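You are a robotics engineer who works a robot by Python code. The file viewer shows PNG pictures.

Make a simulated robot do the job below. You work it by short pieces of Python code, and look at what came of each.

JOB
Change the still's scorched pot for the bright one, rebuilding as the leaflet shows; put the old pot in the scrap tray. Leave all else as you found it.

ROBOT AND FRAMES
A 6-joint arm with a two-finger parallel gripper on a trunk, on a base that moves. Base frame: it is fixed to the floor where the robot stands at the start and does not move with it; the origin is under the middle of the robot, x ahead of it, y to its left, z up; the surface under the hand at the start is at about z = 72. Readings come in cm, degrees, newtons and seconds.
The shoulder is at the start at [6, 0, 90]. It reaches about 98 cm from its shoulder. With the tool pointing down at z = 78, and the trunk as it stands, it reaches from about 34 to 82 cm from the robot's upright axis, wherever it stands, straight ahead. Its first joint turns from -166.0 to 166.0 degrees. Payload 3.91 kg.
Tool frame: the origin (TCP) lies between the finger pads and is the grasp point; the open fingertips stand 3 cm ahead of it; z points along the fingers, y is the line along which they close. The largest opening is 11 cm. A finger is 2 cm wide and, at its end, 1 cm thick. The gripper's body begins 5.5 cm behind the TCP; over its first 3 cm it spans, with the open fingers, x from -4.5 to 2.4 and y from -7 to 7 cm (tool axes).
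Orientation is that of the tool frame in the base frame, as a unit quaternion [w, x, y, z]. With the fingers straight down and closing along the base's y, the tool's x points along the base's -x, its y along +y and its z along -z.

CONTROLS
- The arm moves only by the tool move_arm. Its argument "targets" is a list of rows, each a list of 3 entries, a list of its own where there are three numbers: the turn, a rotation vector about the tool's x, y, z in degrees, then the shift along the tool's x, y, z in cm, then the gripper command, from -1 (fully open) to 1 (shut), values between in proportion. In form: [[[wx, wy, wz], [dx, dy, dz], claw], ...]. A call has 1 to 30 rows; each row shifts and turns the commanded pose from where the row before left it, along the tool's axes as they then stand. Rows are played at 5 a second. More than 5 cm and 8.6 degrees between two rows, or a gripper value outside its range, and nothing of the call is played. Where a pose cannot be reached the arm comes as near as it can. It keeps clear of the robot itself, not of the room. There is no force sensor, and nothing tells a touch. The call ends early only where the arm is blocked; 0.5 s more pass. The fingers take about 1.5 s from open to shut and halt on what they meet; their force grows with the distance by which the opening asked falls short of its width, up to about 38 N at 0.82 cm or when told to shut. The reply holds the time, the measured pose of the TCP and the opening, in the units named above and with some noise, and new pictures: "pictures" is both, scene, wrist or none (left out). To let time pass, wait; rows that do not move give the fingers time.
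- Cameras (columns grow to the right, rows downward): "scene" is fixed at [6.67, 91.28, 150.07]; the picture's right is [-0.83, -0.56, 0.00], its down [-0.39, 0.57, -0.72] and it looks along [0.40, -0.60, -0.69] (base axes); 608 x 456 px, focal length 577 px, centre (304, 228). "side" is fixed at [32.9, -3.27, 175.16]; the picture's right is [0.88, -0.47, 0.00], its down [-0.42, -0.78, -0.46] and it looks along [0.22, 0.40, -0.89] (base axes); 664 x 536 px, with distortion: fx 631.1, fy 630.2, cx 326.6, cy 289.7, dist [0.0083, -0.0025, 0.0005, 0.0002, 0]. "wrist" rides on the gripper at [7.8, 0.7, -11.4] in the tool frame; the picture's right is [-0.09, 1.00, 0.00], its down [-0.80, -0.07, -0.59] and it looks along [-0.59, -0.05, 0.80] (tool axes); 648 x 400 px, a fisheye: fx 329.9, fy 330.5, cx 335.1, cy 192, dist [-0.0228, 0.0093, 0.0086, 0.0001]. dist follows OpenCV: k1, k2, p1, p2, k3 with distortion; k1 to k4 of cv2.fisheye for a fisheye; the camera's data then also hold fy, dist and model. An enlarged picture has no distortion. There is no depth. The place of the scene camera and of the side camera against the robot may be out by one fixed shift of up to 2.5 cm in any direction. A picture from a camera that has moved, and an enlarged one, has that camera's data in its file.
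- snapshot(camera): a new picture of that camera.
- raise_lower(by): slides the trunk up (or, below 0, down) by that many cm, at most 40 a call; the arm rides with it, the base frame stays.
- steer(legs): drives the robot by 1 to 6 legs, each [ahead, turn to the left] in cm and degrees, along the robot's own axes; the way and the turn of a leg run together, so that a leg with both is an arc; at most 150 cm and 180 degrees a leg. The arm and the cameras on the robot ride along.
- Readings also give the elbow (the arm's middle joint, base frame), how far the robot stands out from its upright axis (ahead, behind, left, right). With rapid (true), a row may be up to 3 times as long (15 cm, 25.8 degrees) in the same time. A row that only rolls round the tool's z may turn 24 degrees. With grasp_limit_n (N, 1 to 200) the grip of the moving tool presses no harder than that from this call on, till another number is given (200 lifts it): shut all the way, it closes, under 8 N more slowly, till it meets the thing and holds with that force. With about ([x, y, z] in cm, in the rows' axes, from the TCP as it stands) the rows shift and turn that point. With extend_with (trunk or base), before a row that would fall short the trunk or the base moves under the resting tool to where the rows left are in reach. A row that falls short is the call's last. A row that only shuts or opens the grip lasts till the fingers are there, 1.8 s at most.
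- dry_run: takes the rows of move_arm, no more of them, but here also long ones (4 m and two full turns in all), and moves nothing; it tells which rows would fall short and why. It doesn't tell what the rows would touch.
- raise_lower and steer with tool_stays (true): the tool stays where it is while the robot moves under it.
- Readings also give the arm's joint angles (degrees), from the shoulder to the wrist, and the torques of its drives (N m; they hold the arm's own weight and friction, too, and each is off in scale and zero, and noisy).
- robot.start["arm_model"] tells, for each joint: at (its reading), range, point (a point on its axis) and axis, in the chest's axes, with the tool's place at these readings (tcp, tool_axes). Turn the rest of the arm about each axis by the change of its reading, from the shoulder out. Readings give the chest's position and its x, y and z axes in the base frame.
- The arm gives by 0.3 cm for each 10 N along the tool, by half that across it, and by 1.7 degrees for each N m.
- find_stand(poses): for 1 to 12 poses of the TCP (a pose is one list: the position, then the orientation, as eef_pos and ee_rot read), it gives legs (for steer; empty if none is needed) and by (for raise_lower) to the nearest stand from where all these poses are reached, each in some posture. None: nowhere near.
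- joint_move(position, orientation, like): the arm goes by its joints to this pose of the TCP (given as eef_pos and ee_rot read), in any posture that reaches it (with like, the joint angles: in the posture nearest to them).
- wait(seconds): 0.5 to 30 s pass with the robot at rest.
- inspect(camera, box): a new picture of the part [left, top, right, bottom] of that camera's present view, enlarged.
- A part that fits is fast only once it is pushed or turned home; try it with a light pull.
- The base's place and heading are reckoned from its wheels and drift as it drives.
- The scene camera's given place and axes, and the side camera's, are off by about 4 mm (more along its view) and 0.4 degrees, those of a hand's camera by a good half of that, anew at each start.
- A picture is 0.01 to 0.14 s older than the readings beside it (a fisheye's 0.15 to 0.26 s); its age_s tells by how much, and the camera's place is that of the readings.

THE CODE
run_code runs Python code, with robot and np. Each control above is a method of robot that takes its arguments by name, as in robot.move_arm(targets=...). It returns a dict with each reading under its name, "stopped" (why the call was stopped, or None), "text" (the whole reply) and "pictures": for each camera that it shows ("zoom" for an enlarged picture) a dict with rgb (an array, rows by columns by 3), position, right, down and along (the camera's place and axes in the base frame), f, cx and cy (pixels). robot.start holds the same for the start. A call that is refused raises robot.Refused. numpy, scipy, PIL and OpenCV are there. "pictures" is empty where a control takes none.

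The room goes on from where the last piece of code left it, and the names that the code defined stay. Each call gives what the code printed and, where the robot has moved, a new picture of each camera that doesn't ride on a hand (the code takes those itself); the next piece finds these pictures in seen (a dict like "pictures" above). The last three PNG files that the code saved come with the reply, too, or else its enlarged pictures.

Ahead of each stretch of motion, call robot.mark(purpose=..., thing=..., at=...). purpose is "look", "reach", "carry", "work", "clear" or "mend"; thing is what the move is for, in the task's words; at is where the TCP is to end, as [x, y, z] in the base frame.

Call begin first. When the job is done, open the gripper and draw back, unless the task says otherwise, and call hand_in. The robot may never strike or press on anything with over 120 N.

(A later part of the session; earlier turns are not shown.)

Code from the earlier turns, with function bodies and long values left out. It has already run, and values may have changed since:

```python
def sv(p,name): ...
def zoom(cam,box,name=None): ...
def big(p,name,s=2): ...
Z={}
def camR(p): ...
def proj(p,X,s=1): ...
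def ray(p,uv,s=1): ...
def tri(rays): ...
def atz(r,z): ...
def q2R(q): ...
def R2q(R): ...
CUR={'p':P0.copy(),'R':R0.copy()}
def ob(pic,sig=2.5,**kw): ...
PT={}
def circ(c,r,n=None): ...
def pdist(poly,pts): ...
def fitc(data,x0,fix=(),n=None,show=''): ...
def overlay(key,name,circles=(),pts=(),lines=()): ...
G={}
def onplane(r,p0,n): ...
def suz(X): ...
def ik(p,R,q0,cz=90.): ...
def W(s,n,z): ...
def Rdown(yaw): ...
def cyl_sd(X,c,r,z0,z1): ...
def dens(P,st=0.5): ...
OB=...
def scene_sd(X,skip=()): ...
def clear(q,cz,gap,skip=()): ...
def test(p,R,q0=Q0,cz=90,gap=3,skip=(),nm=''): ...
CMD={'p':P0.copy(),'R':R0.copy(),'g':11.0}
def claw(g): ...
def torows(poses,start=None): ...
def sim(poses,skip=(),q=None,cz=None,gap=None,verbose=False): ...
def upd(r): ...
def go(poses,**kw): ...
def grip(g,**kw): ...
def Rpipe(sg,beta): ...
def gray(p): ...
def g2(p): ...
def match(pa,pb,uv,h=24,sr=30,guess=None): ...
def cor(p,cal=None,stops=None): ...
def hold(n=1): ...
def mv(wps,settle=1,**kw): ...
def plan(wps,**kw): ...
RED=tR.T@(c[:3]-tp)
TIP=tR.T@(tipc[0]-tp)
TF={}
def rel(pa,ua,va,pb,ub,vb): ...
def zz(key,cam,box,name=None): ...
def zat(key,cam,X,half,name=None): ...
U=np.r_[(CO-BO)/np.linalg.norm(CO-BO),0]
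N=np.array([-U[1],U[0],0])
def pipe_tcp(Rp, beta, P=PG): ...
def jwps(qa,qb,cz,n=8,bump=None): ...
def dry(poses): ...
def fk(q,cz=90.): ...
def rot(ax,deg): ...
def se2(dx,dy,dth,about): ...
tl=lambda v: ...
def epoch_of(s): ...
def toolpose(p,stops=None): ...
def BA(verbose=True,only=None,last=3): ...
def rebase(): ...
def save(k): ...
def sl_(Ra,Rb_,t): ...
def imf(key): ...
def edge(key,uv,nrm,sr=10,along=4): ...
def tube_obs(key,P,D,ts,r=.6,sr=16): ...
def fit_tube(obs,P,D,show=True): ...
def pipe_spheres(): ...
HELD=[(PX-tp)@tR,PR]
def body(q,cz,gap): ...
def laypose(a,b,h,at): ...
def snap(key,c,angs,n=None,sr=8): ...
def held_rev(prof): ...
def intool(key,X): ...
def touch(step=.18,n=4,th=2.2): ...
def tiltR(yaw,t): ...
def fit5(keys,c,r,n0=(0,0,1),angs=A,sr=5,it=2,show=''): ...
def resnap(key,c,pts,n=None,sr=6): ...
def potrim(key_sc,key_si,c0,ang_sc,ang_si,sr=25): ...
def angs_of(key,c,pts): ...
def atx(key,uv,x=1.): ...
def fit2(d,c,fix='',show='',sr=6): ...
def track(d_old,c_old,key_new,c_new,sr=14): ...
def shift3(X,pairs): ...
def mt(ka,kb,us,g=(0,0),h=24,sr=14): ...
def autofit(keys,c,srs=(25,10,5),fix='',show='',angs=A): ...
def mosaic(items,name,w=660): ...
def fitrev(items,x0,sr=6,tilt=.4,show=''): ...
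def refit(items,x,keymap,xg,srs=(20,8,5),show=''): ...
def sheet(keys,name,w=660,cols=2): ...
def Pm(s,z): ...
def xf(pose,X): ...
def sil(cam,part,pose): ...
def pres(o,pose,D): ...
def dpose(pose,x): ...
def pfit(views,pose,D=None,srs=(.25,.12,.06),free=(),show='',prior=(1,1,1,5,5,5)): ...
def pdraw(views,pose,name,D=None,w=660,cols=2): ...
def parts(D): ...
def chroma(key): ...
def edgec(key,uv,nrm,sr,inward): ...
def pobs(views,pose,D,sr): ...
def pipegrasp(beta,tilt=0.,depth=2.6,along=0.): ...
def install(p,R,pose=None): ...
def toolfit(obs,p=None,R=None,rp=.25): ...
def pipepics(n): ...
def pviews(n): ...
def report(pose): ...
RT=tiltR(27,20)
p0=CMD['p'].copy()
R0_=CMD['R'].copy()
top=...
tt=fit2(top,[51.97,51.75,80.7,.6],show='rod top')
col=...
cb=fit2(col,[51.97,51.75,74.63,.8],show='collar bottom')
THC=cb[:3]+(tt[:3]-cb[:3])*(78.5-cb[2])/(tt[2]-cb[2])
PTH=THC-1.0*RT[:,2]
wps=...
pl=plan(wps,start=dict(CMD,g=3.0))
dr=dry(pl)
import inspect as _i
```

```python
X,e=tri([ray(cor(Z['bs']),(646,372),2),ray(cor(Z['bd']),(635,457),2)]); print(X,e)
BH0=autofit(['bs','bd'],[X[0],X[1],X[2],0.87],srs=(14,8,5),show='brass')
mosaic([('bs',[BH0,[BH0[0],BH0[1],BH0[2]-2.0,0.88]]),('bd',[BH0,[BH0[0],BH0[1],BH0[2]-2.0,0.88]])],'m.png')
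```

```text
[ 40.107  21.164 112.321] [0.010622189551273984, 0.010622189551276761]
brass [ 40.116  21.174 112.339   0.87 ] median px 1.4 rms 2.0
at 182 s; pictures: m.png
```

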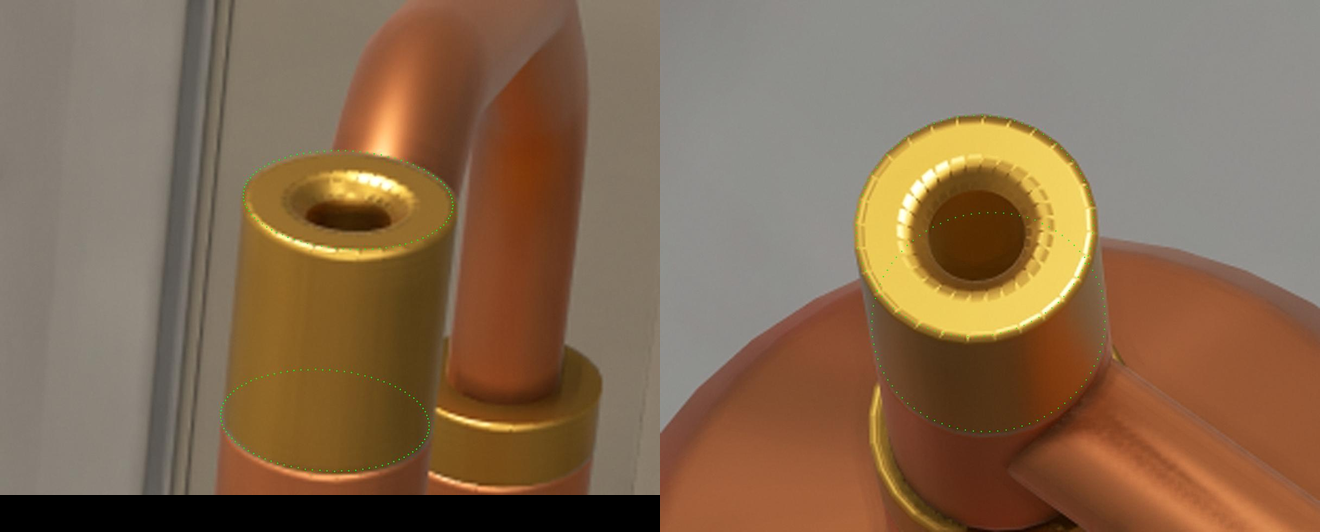

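```python
BH=BH0[:3].copy()
print(PTH,THC)
robot.mark(purpose='reach',thing='thermometer',at=PTH.tolist())
r=go(pl[4:]+[pl[-1]]*2)
print(CUR)
zat('tw','wrist',np.array([51.96,51.78,78.0]),70,'tw.png')
zat('ts','scene',np.array([51.96,51.78,78.5]),45,'ts.png')
zat('td','side',np.array([51.96,51.78,78.5]),45,'td.png')
```

```text
[51.653 51.626 79.44 ] [51.958 51.782 78.5  ]
t 187.7 stopped None pos [51.01 51.45 83.81] err [0.271 0.289 0.051] rot err [ 0.18  0.03 -0.08] gap 3.2 
  q [-44.3  49.4   0.   60.5  -7.5  51.3  21.3] cz 88.89 tq [ -1.23 -36.91  -0.23  -6.8   -0.31  -0.06   0.36]
{'p': array([51.01, 51.45, 83.81]), 'R': array([[-0.838, -0.453,  0.304],
       [-0.424,  0.892,  0.158],
       [-0.343,  0.003, -0.939]]), 'q': array([-44.3,  49.4,   0. ,  60.5,  -7.5,  51.3,  21.3]), 'cz': 88.89, 'gap': 3.2, 'tq': array([ -1.23, -36.91,  -0.23,  -6.8 ,  -0.31,  -0.06,   0.36])}
at 188 s; pictures: scene, side, tw.png, ts.png, td.png
```

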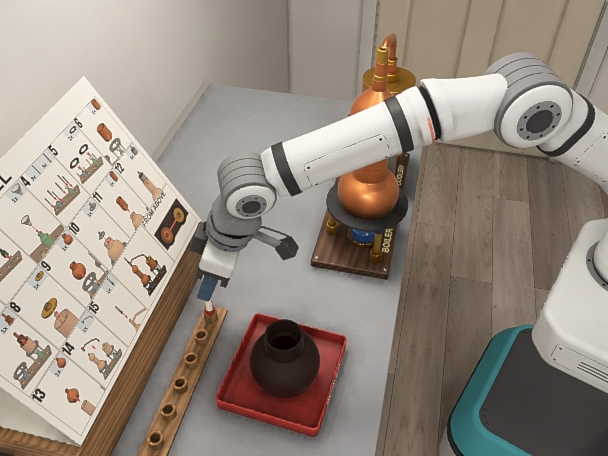

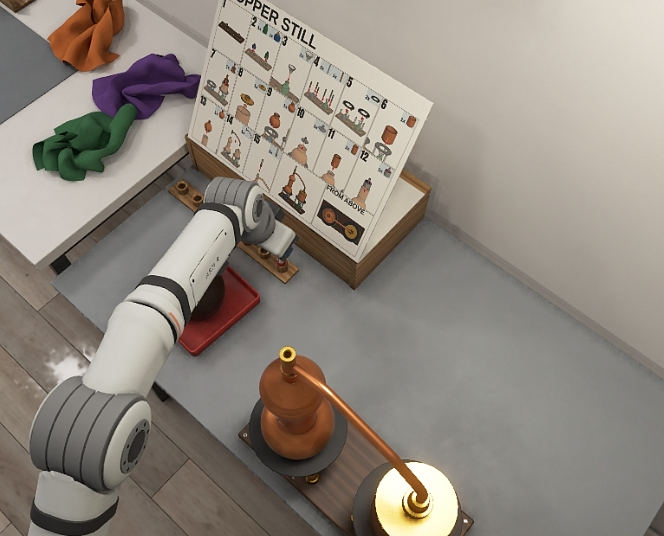

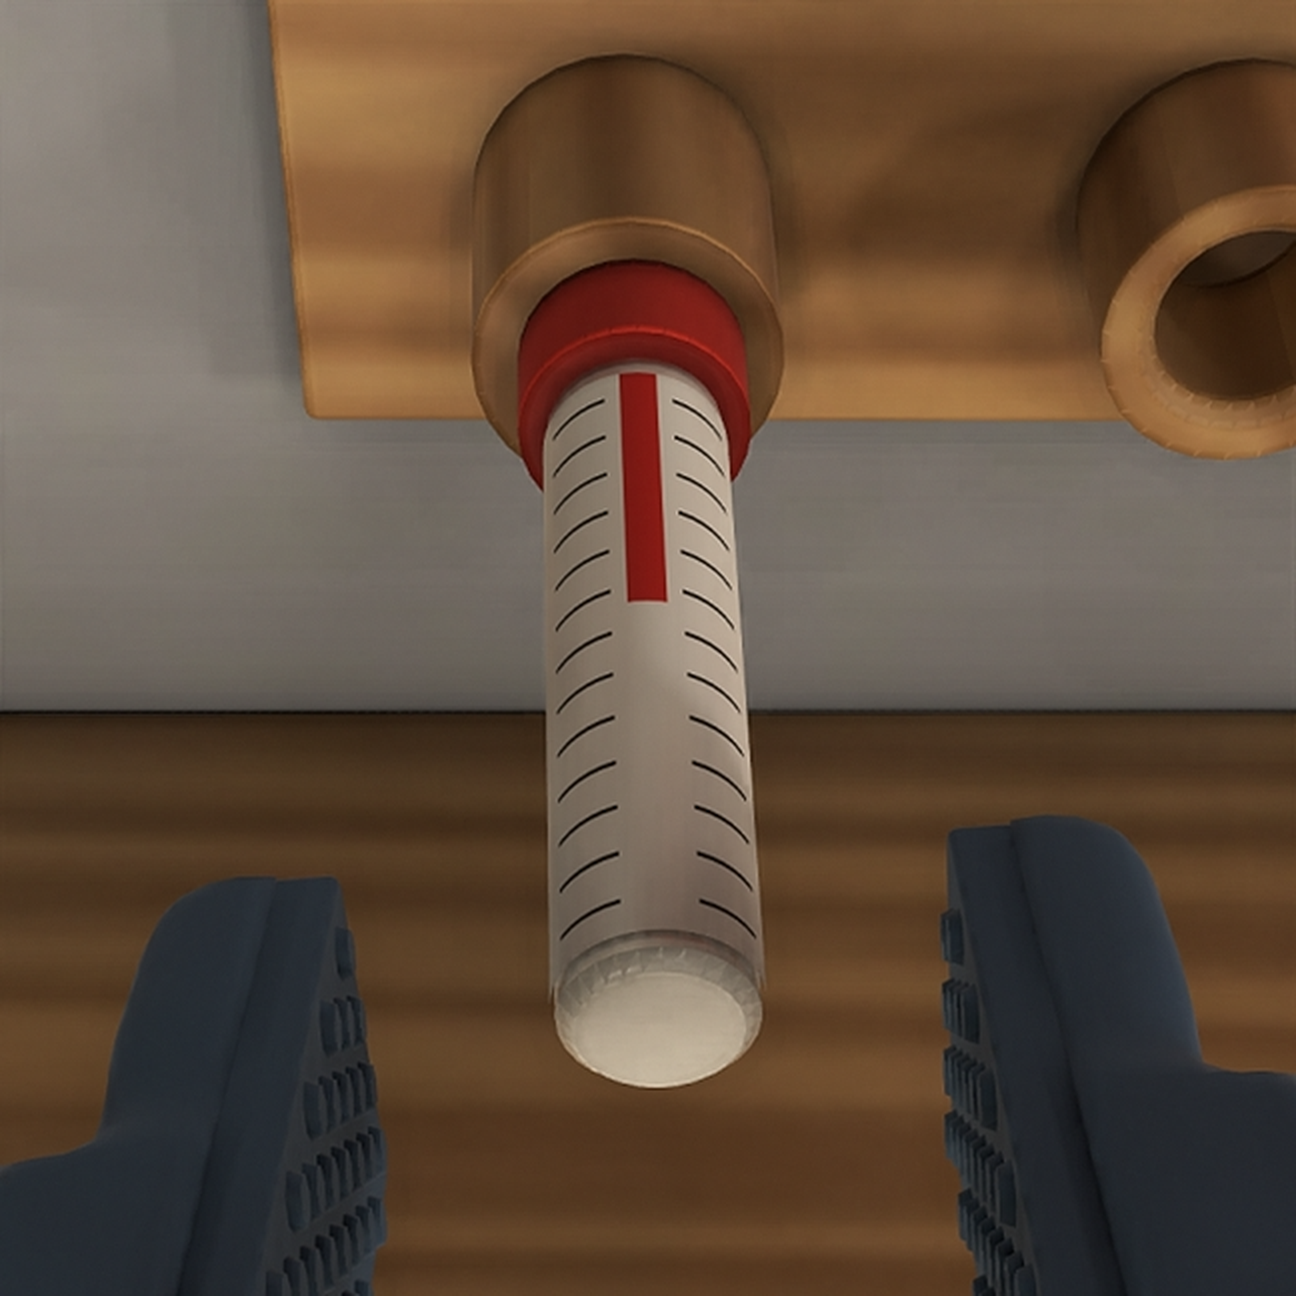

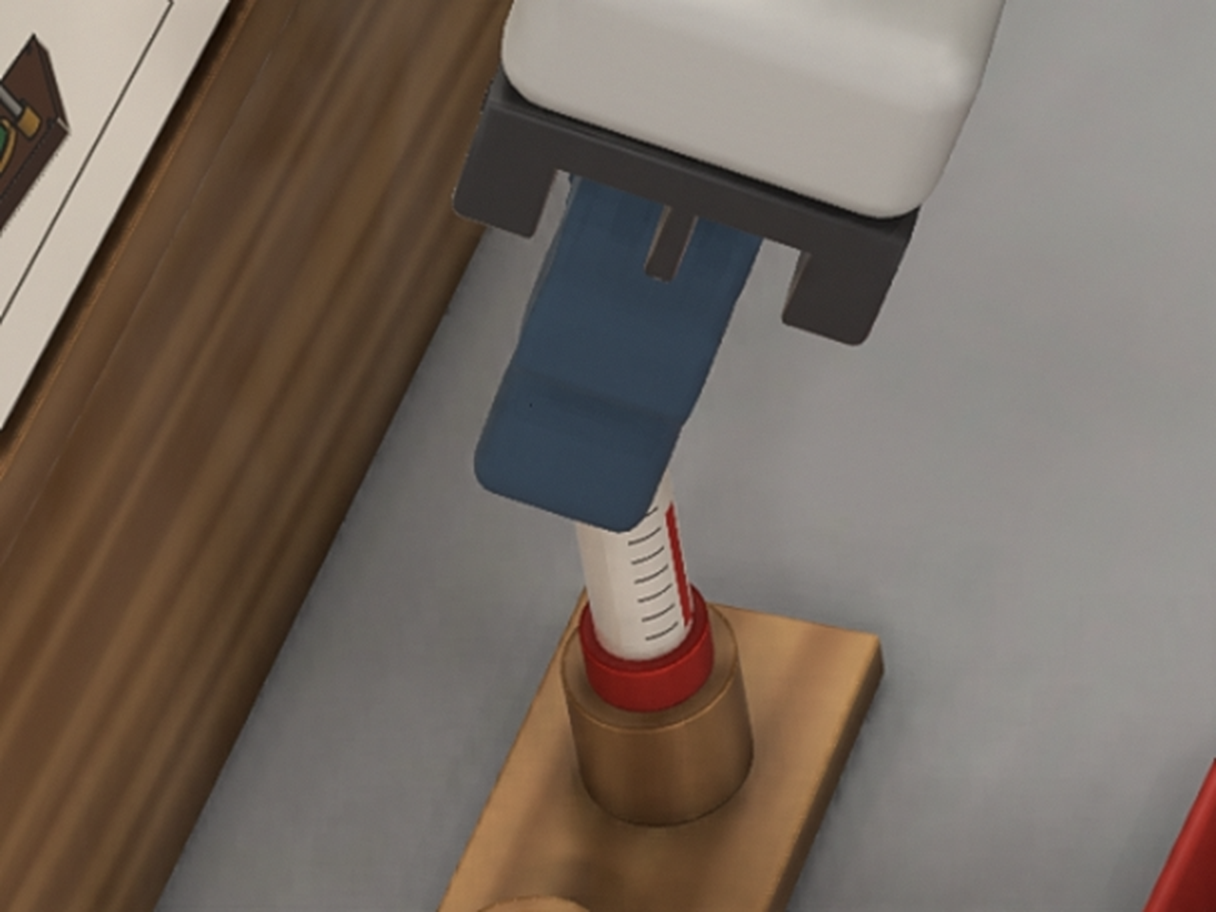

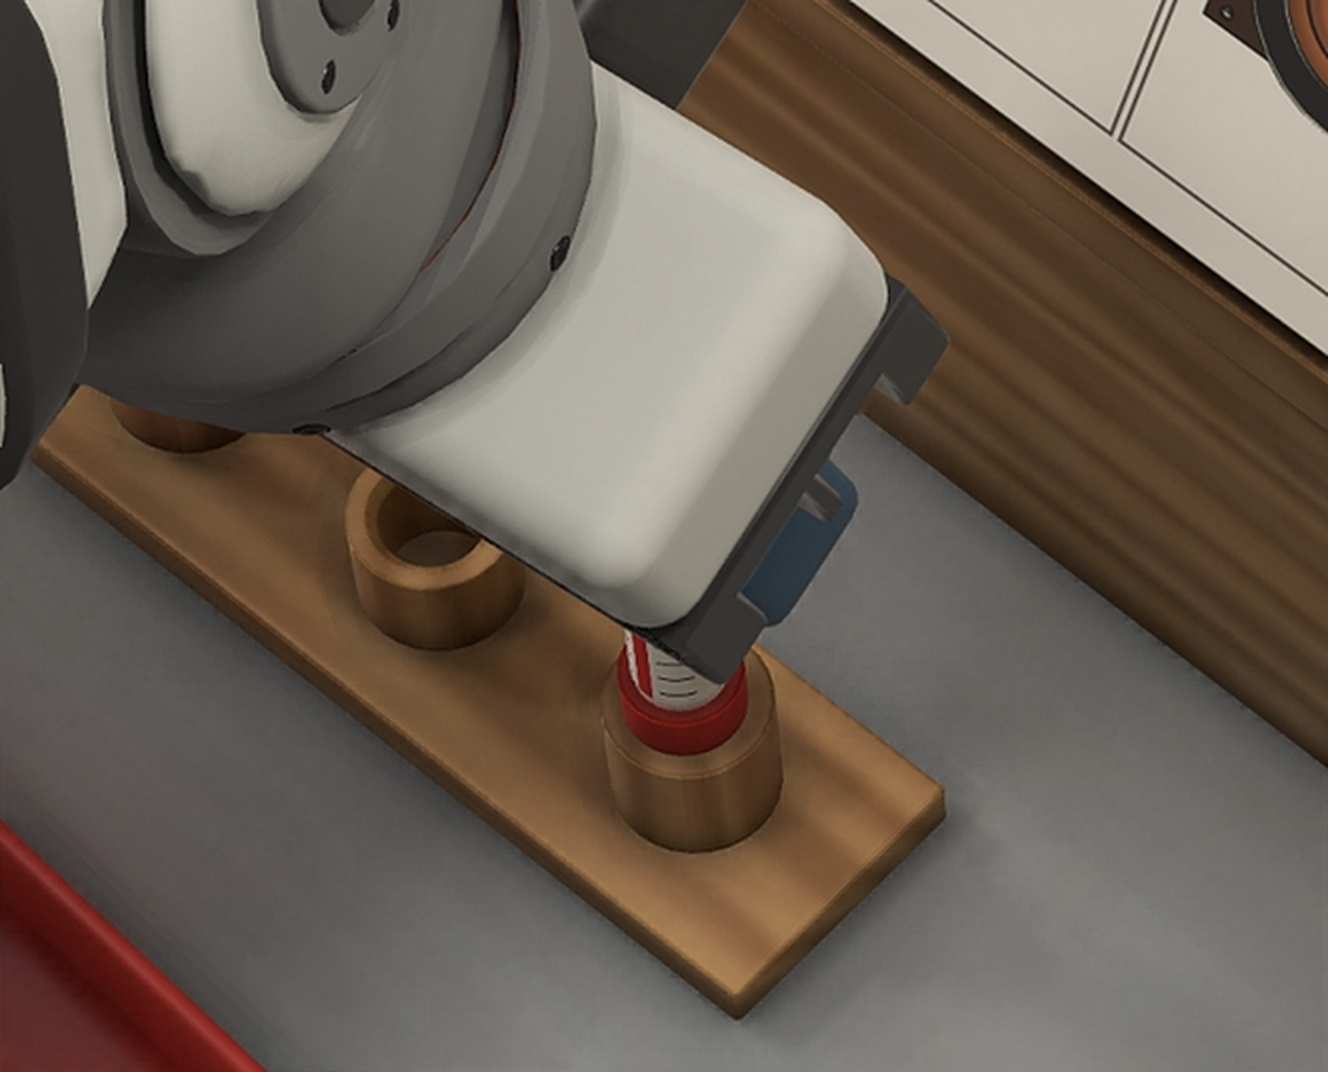

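```python
top=autofit(['tw'],[51.96,51.79,80.6,0.6],srs=(30,15,8),fix='r',show='top')
print(intool('tw',top))
o,d=ray(cor(Z['tw']),(659,1010),2); X=o+d*(80.6-o[2])/d[2]; print('top by ray',X,intool('tw',X))
col=autofit(['ts','td'],[51.956,51.772,74.6,0.8],srs=(12,8,5),fix='',show='collar') 
mosaic([('tw',[top,[51.956,51.772,74.6,0.8],[51.956,51.772,75.2,0.8],[51.96,51.79,80.6,0.6]]),('ts',[[51.956,51.772,74.6,0.8],[51.956,51.772,75.2,0.8]]),('td',[[51.956,51.772,74.6,0.8]])],'m.png')
print(toolpose(Z['tw']))
print(list(PT.keys()))
```

```text
top [51.826 51.705 80.82   0.6  ] median px 0.9 rms 3.2
[-0.137 -0.009  3.178]
top by ray [51.987 51.784 80.6  ] [-0.231 -0.011  3.446]
collar [51.958 51.777 74.637  0.818] median px 1.0 rms 2.1
(array([50.739, 51.161, 83.759]), array([[-0.837, -0.454,  0.305],
       [-0.427,  0.891,  0.155],
       [-0.342, -0.   , -0.94 ]]))
['A', 'B', 'BX', 'C', 'D', 'LF', 'LS', 'S0', 'S1', 'S2', 'S3', 'S4', 'S5', 'S6', 'TH', 'BH', 'RK1', 'RK2', 'S0b', 'T_a', 'T_b', 'T_d', 'T_tip', 'T_c', 'CN', 'HN', 'RKb']
at 188 s; pictures: m.png
```

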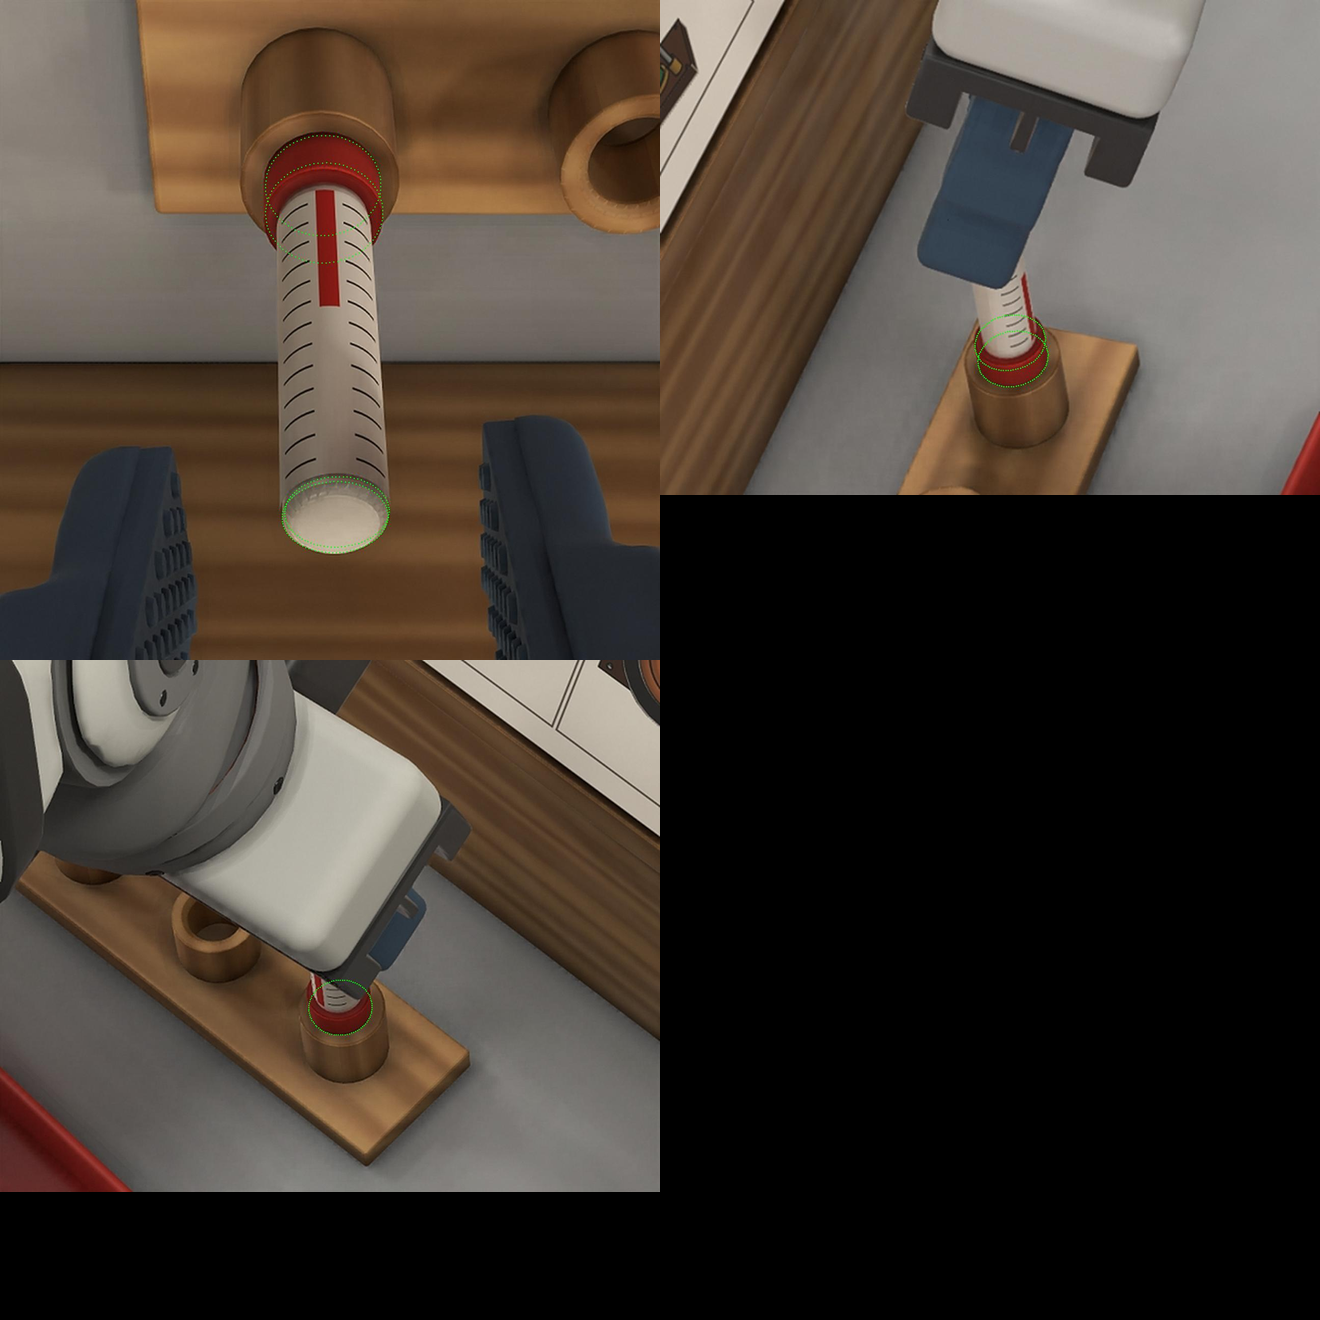

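```python
robot.mark(purpose='reach',thing='thermometer',at=PTH.tolist())
pl=plan([dict(p=PTH,R=RT,g=2.6,v=6)])
print(len(pl)); sim(pl,skip=('thermo',),verbose=False)
r=go(pl+[pl[-1]]+[(PTH,RT,0)]*2,grasp_limit_n=15)
zat('tw','wrist',np.array([51.96,51.78,76.5]),70,'tw.png')
zat('ts','scene',np.array([51.96,51.78,77.5]),45,'ts.png')
```

```text
4
4 rows; q min [-44.  49.   0.  60.  -8.  47.  21.] max [-44.  53.   0.  61.  -8.  51.  21.] max dq [0. 1. 0. 1. 0. 1. 0.] end [-44.  53.   0.  61.  -8.  47.  21.]
   [(3.2, 'leaflet', 'finger', 3), (4.5, 'table', 'finger', 3), (5.1, 'oldpot', 'cam', 3), (6.3, 'head', 'fore', 3), (8.5, 'pipe', 'fore', 3)]
t 190.2 stopped None pos [51.94 51.93 79.53] err [0.287 0.304 0.09 ] rot err [-0.09  0.2  -0.11] gap 1.11 
  q [-44.1  53.6   0.   59.1  -7.7  48.6  21.4] cz 88.89 tq [ -0.84 -38.05  -0.25  -7.07  -0.18   0.     0.33]
at 190 s; pictures: scene, side, tw.png, ts.png
```

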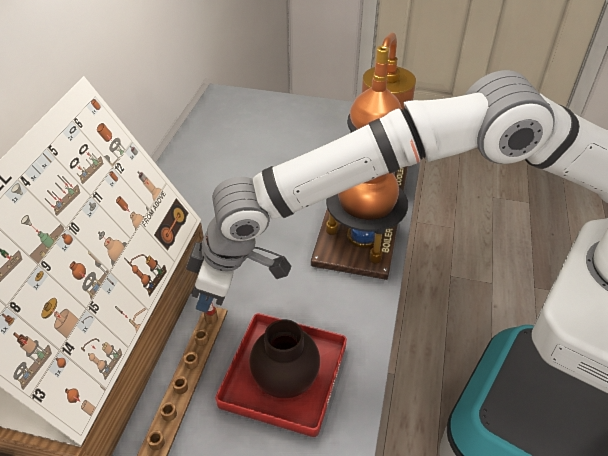

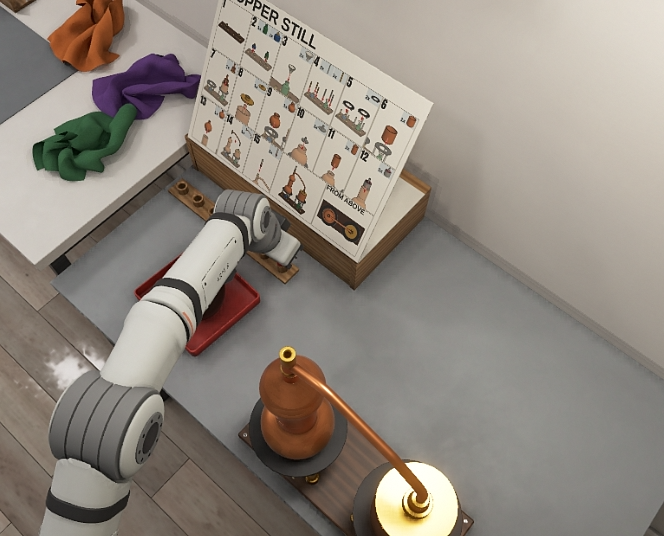

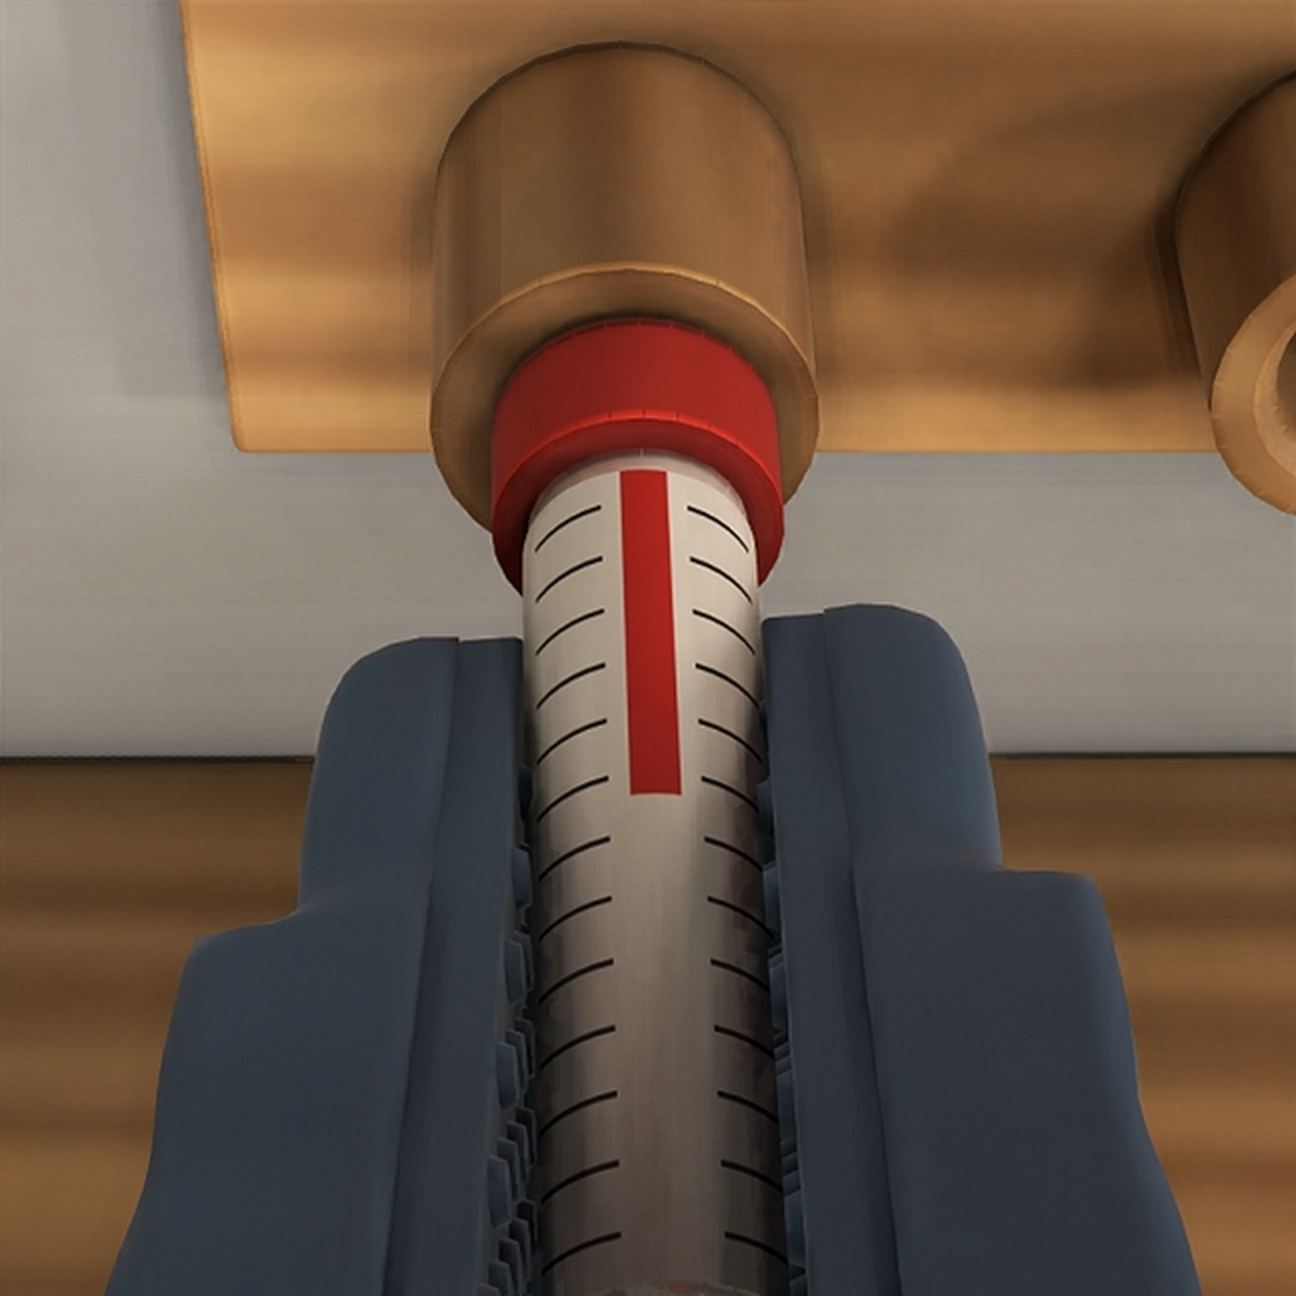

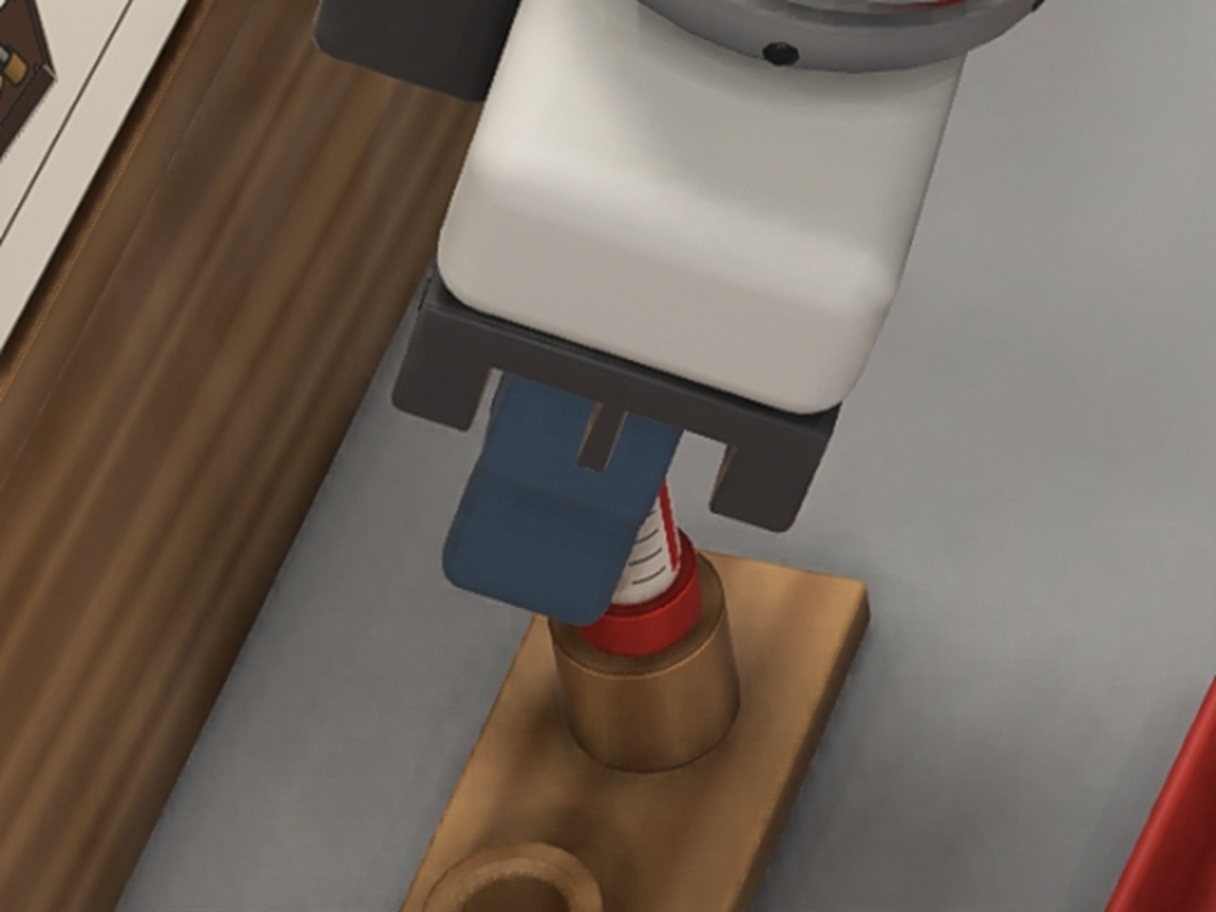

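```python
THOB=OB.pop('thermo',None)
CB=np.array([51.957,51.775,74.62])   # collar bottom centre in rack
zs=[(-1.7,.3),(-1.0,.3),(-.3,.3),(.3,.8),(1.5,.6),(2.5,.6)]
HELD[:]=[np.array([RT.T@(CB+[0,0,z]-PTH) for z,_ in zs]),np.array([r_ for _,r_ in zs])]
PSEAT=PTH+(BH+[0,0,0.03]-CB); print(PSEAT)
wps=[dict(p=PTH+[0,0,3.5],R=RT,g=0,v=6),
     dict(p=PTH+[-1.0,-0.5,12],R=RT,g=0,v=14),
     dict(p=np.array([45.5,44,108.]),R=RT,g=0,v=20),
     dict(p=np.array([41.5,31,122.0]),R=RT,g=0,v=18),
     dict(p=PSEAT+[0,0,5.5],R=RT,g=0,v=12),
     dict(p=PSEAT+[0,0,2.9],R=RT,g=0,v=5)]
pl=plan(wps); print(len(pl)); sim(pl,gap=1.2); 
for p,R,g in pl: print(np.round(p,2),g)
dry(pl)
```

```text
[ 39.812  21.025 117.188]
15
15 rows; q min [-44.   4.   0.  56.  -8.  48.  -2.] max [-25.  54.   0.  75.   1.  87.  21.] max dq [4. 6. 0. 5. 1. 6. 4.] end [-25.   4.   0.  75.   1.  81.  -2.]
   [(1.1, 'pipe', 'held', 14), (1.5, 'table', 'held', 0), (3.3, 'leaflet', 'finger', 0), (5.7, 'oldpot', 'cam', 0), (5.9, 'head', 'held', 14)]
[51.65 51.63 80.25] 0.0
[51.64 51.62 82.12] 0.0
[51.41 51.5  85.03] 0.0
[50.94 51.26 88.98] 0.0
[49.94 50.14 93.71] 0.0
[48.27 47.83 99.1 ] 0.0
[ 46.3   45.11 105.43] 0.0
[ 44.48  40.67 111.59] 0.0
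[ 43.03  35.96 116.66] 0.0
[ 41.8   31.89 120.84] 0.0
[ 40.91  27.54 122.24] 0.0
[ 40.27  23.71 122.5 ] 0.0
[ 39.86  21.29 122.29] 0.0
[ 39.81  21.03 120.81] 0.0
[ 39.81  21.03 120.09] 0.0
at 190 s; pictures: scene, side
```

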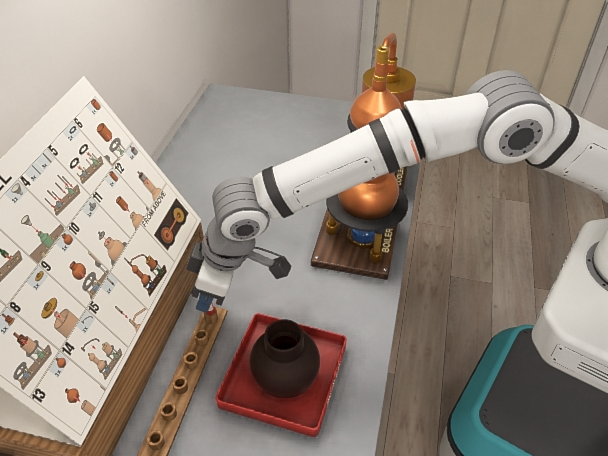

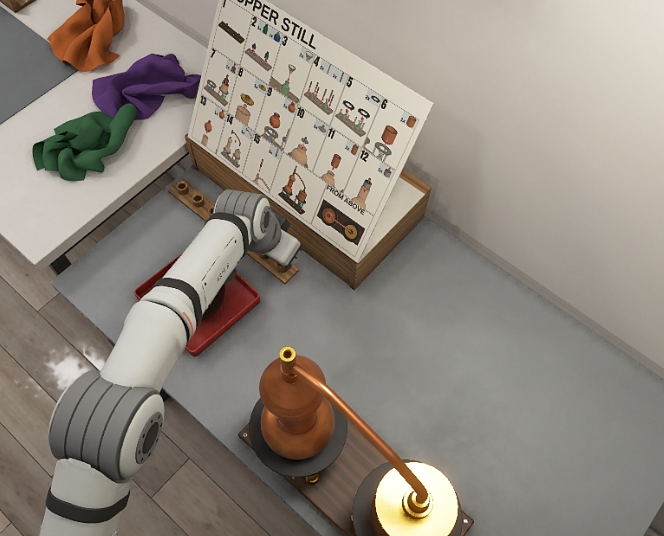

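```python
wps=[dict(p=PTH+[0,0,4.0],R=RT,g=0,v=1.2,b=1.0),
     dict(p=PTH+[-1.0,-0.5,12],R=RT,g=0,v=3.5,b=4),
     dict(p=np.array([45.5,44,108.]),R=RT,g=0,v=4.2,b=6),
     dict(p=np.array([41.5,31,122.5]),R=RT,g=0,v=4.2,b=5),
     dict(p=PSEAT+[0,0,6.0],R=RT,g=0,v=3.0,b=1.8),
     dict(p=PSEAT+[0,0,2.9],R=RT,g=0,v=1.2)]
pl=plan(wps); print(len(pl)); sim(pl,gap=1.2); 
for p,R,g in pl: print(np.round(p,2),g)
print(dry(pl))
```

```text
23
23 rows; q min [-44.   4.   0.  56.  -8.  48.  -2.] max [-25.  54.   0.  75.   1.  88.  21.] max dq [3. 4. 0. 3. 1. 4. 3.] end [-25.   4.   0.  75.   1.  81.  -2.]
   [(1.1, 'pipe', 'held', 22), (1.5, 'table', 'held', 0), (3.3, 'leaflet', 'finger', 0), (5.7, 'oldpot', 'cam', 0), (5.9, 'head', 'held', 22)]
[51.65 51.63 80.28] 0.0
[51.65 51.63 81.46] 0.0
[51.65 51.63 82.64] 0.0
[51.59 51.59 83.91] 0.0
[51.32 51.46 86.11] 0.0
[50.88 51.19 89.31] 0.0
[50.2  50.46 92.64] 0.0
[49.14 49.03 96.31] 0.0
[48.   47.46 99.95] 0.0
[ 46.87  45.88 103.59] 0.0
[ 45.82  44.02 107.08] 0.0
[ 44.86  41.77 110.34] 0.0
[ 44.01  39.16 113.4 ] 0.0
[ 43.18  36.46 116.41] 0.0
[ 42.35  33.75 119.4 ] 0.0
[ 41.64  31.   121.46] 0.0
[ 41.1   28.48 122.45] 0.0
[ 40.6   25.69 122.87] 0.0
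[ 40.13  22.89 123.06] 0.0
[ 39.88  21.42 122.79] 0.0
[ 39.82  21.05 122.  ] 0.0
[ 39.81  21.03 120.85] 0.0
[ 39.81  21.03 120.09] 0.0
every row is in reach
at 190 s; pictures: scene, side
```

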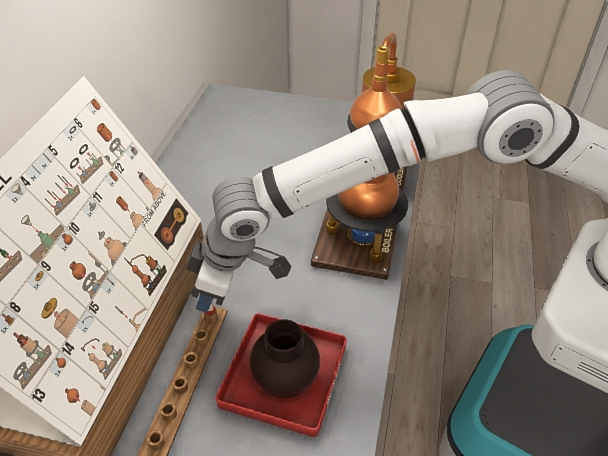

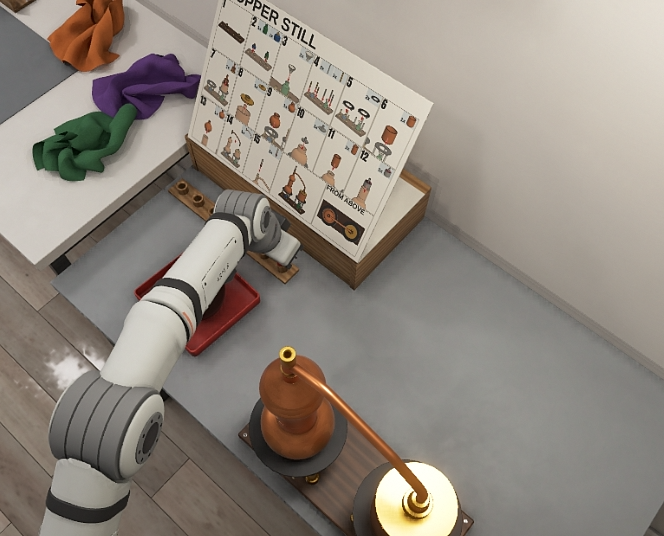

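```python
robot.mark(purpose='carry',thing='thermometer',at=PSEAT.round(2).tolist())
r=go(pl+[pl[-1]]*2,grasp_limit_n=15)
X=BH+[0,0,1.5]
zat('hw','wrist',X,60,'hw.png')
zat('hs','scene',X,30,'hs.png')
zat('hd','side',X,30,'hd.png')
```

```text
t 195.3 stopped None pos [ 40.08  21.4  120.04] err [ 0.268  0.375 -0.048] rot err [-0.09  0.2  -0.11] gap 1.11 
  q [-25.3   4.5   0.   74.3   0.5  81.4  -1.5] cz 88.89 tq [ -1.17 -15.5   -0.09  -6.43  -0.17  -0.07   0.41]
at 195 s; pictures: scene, side, hw.png, hs.png, hd.png
```

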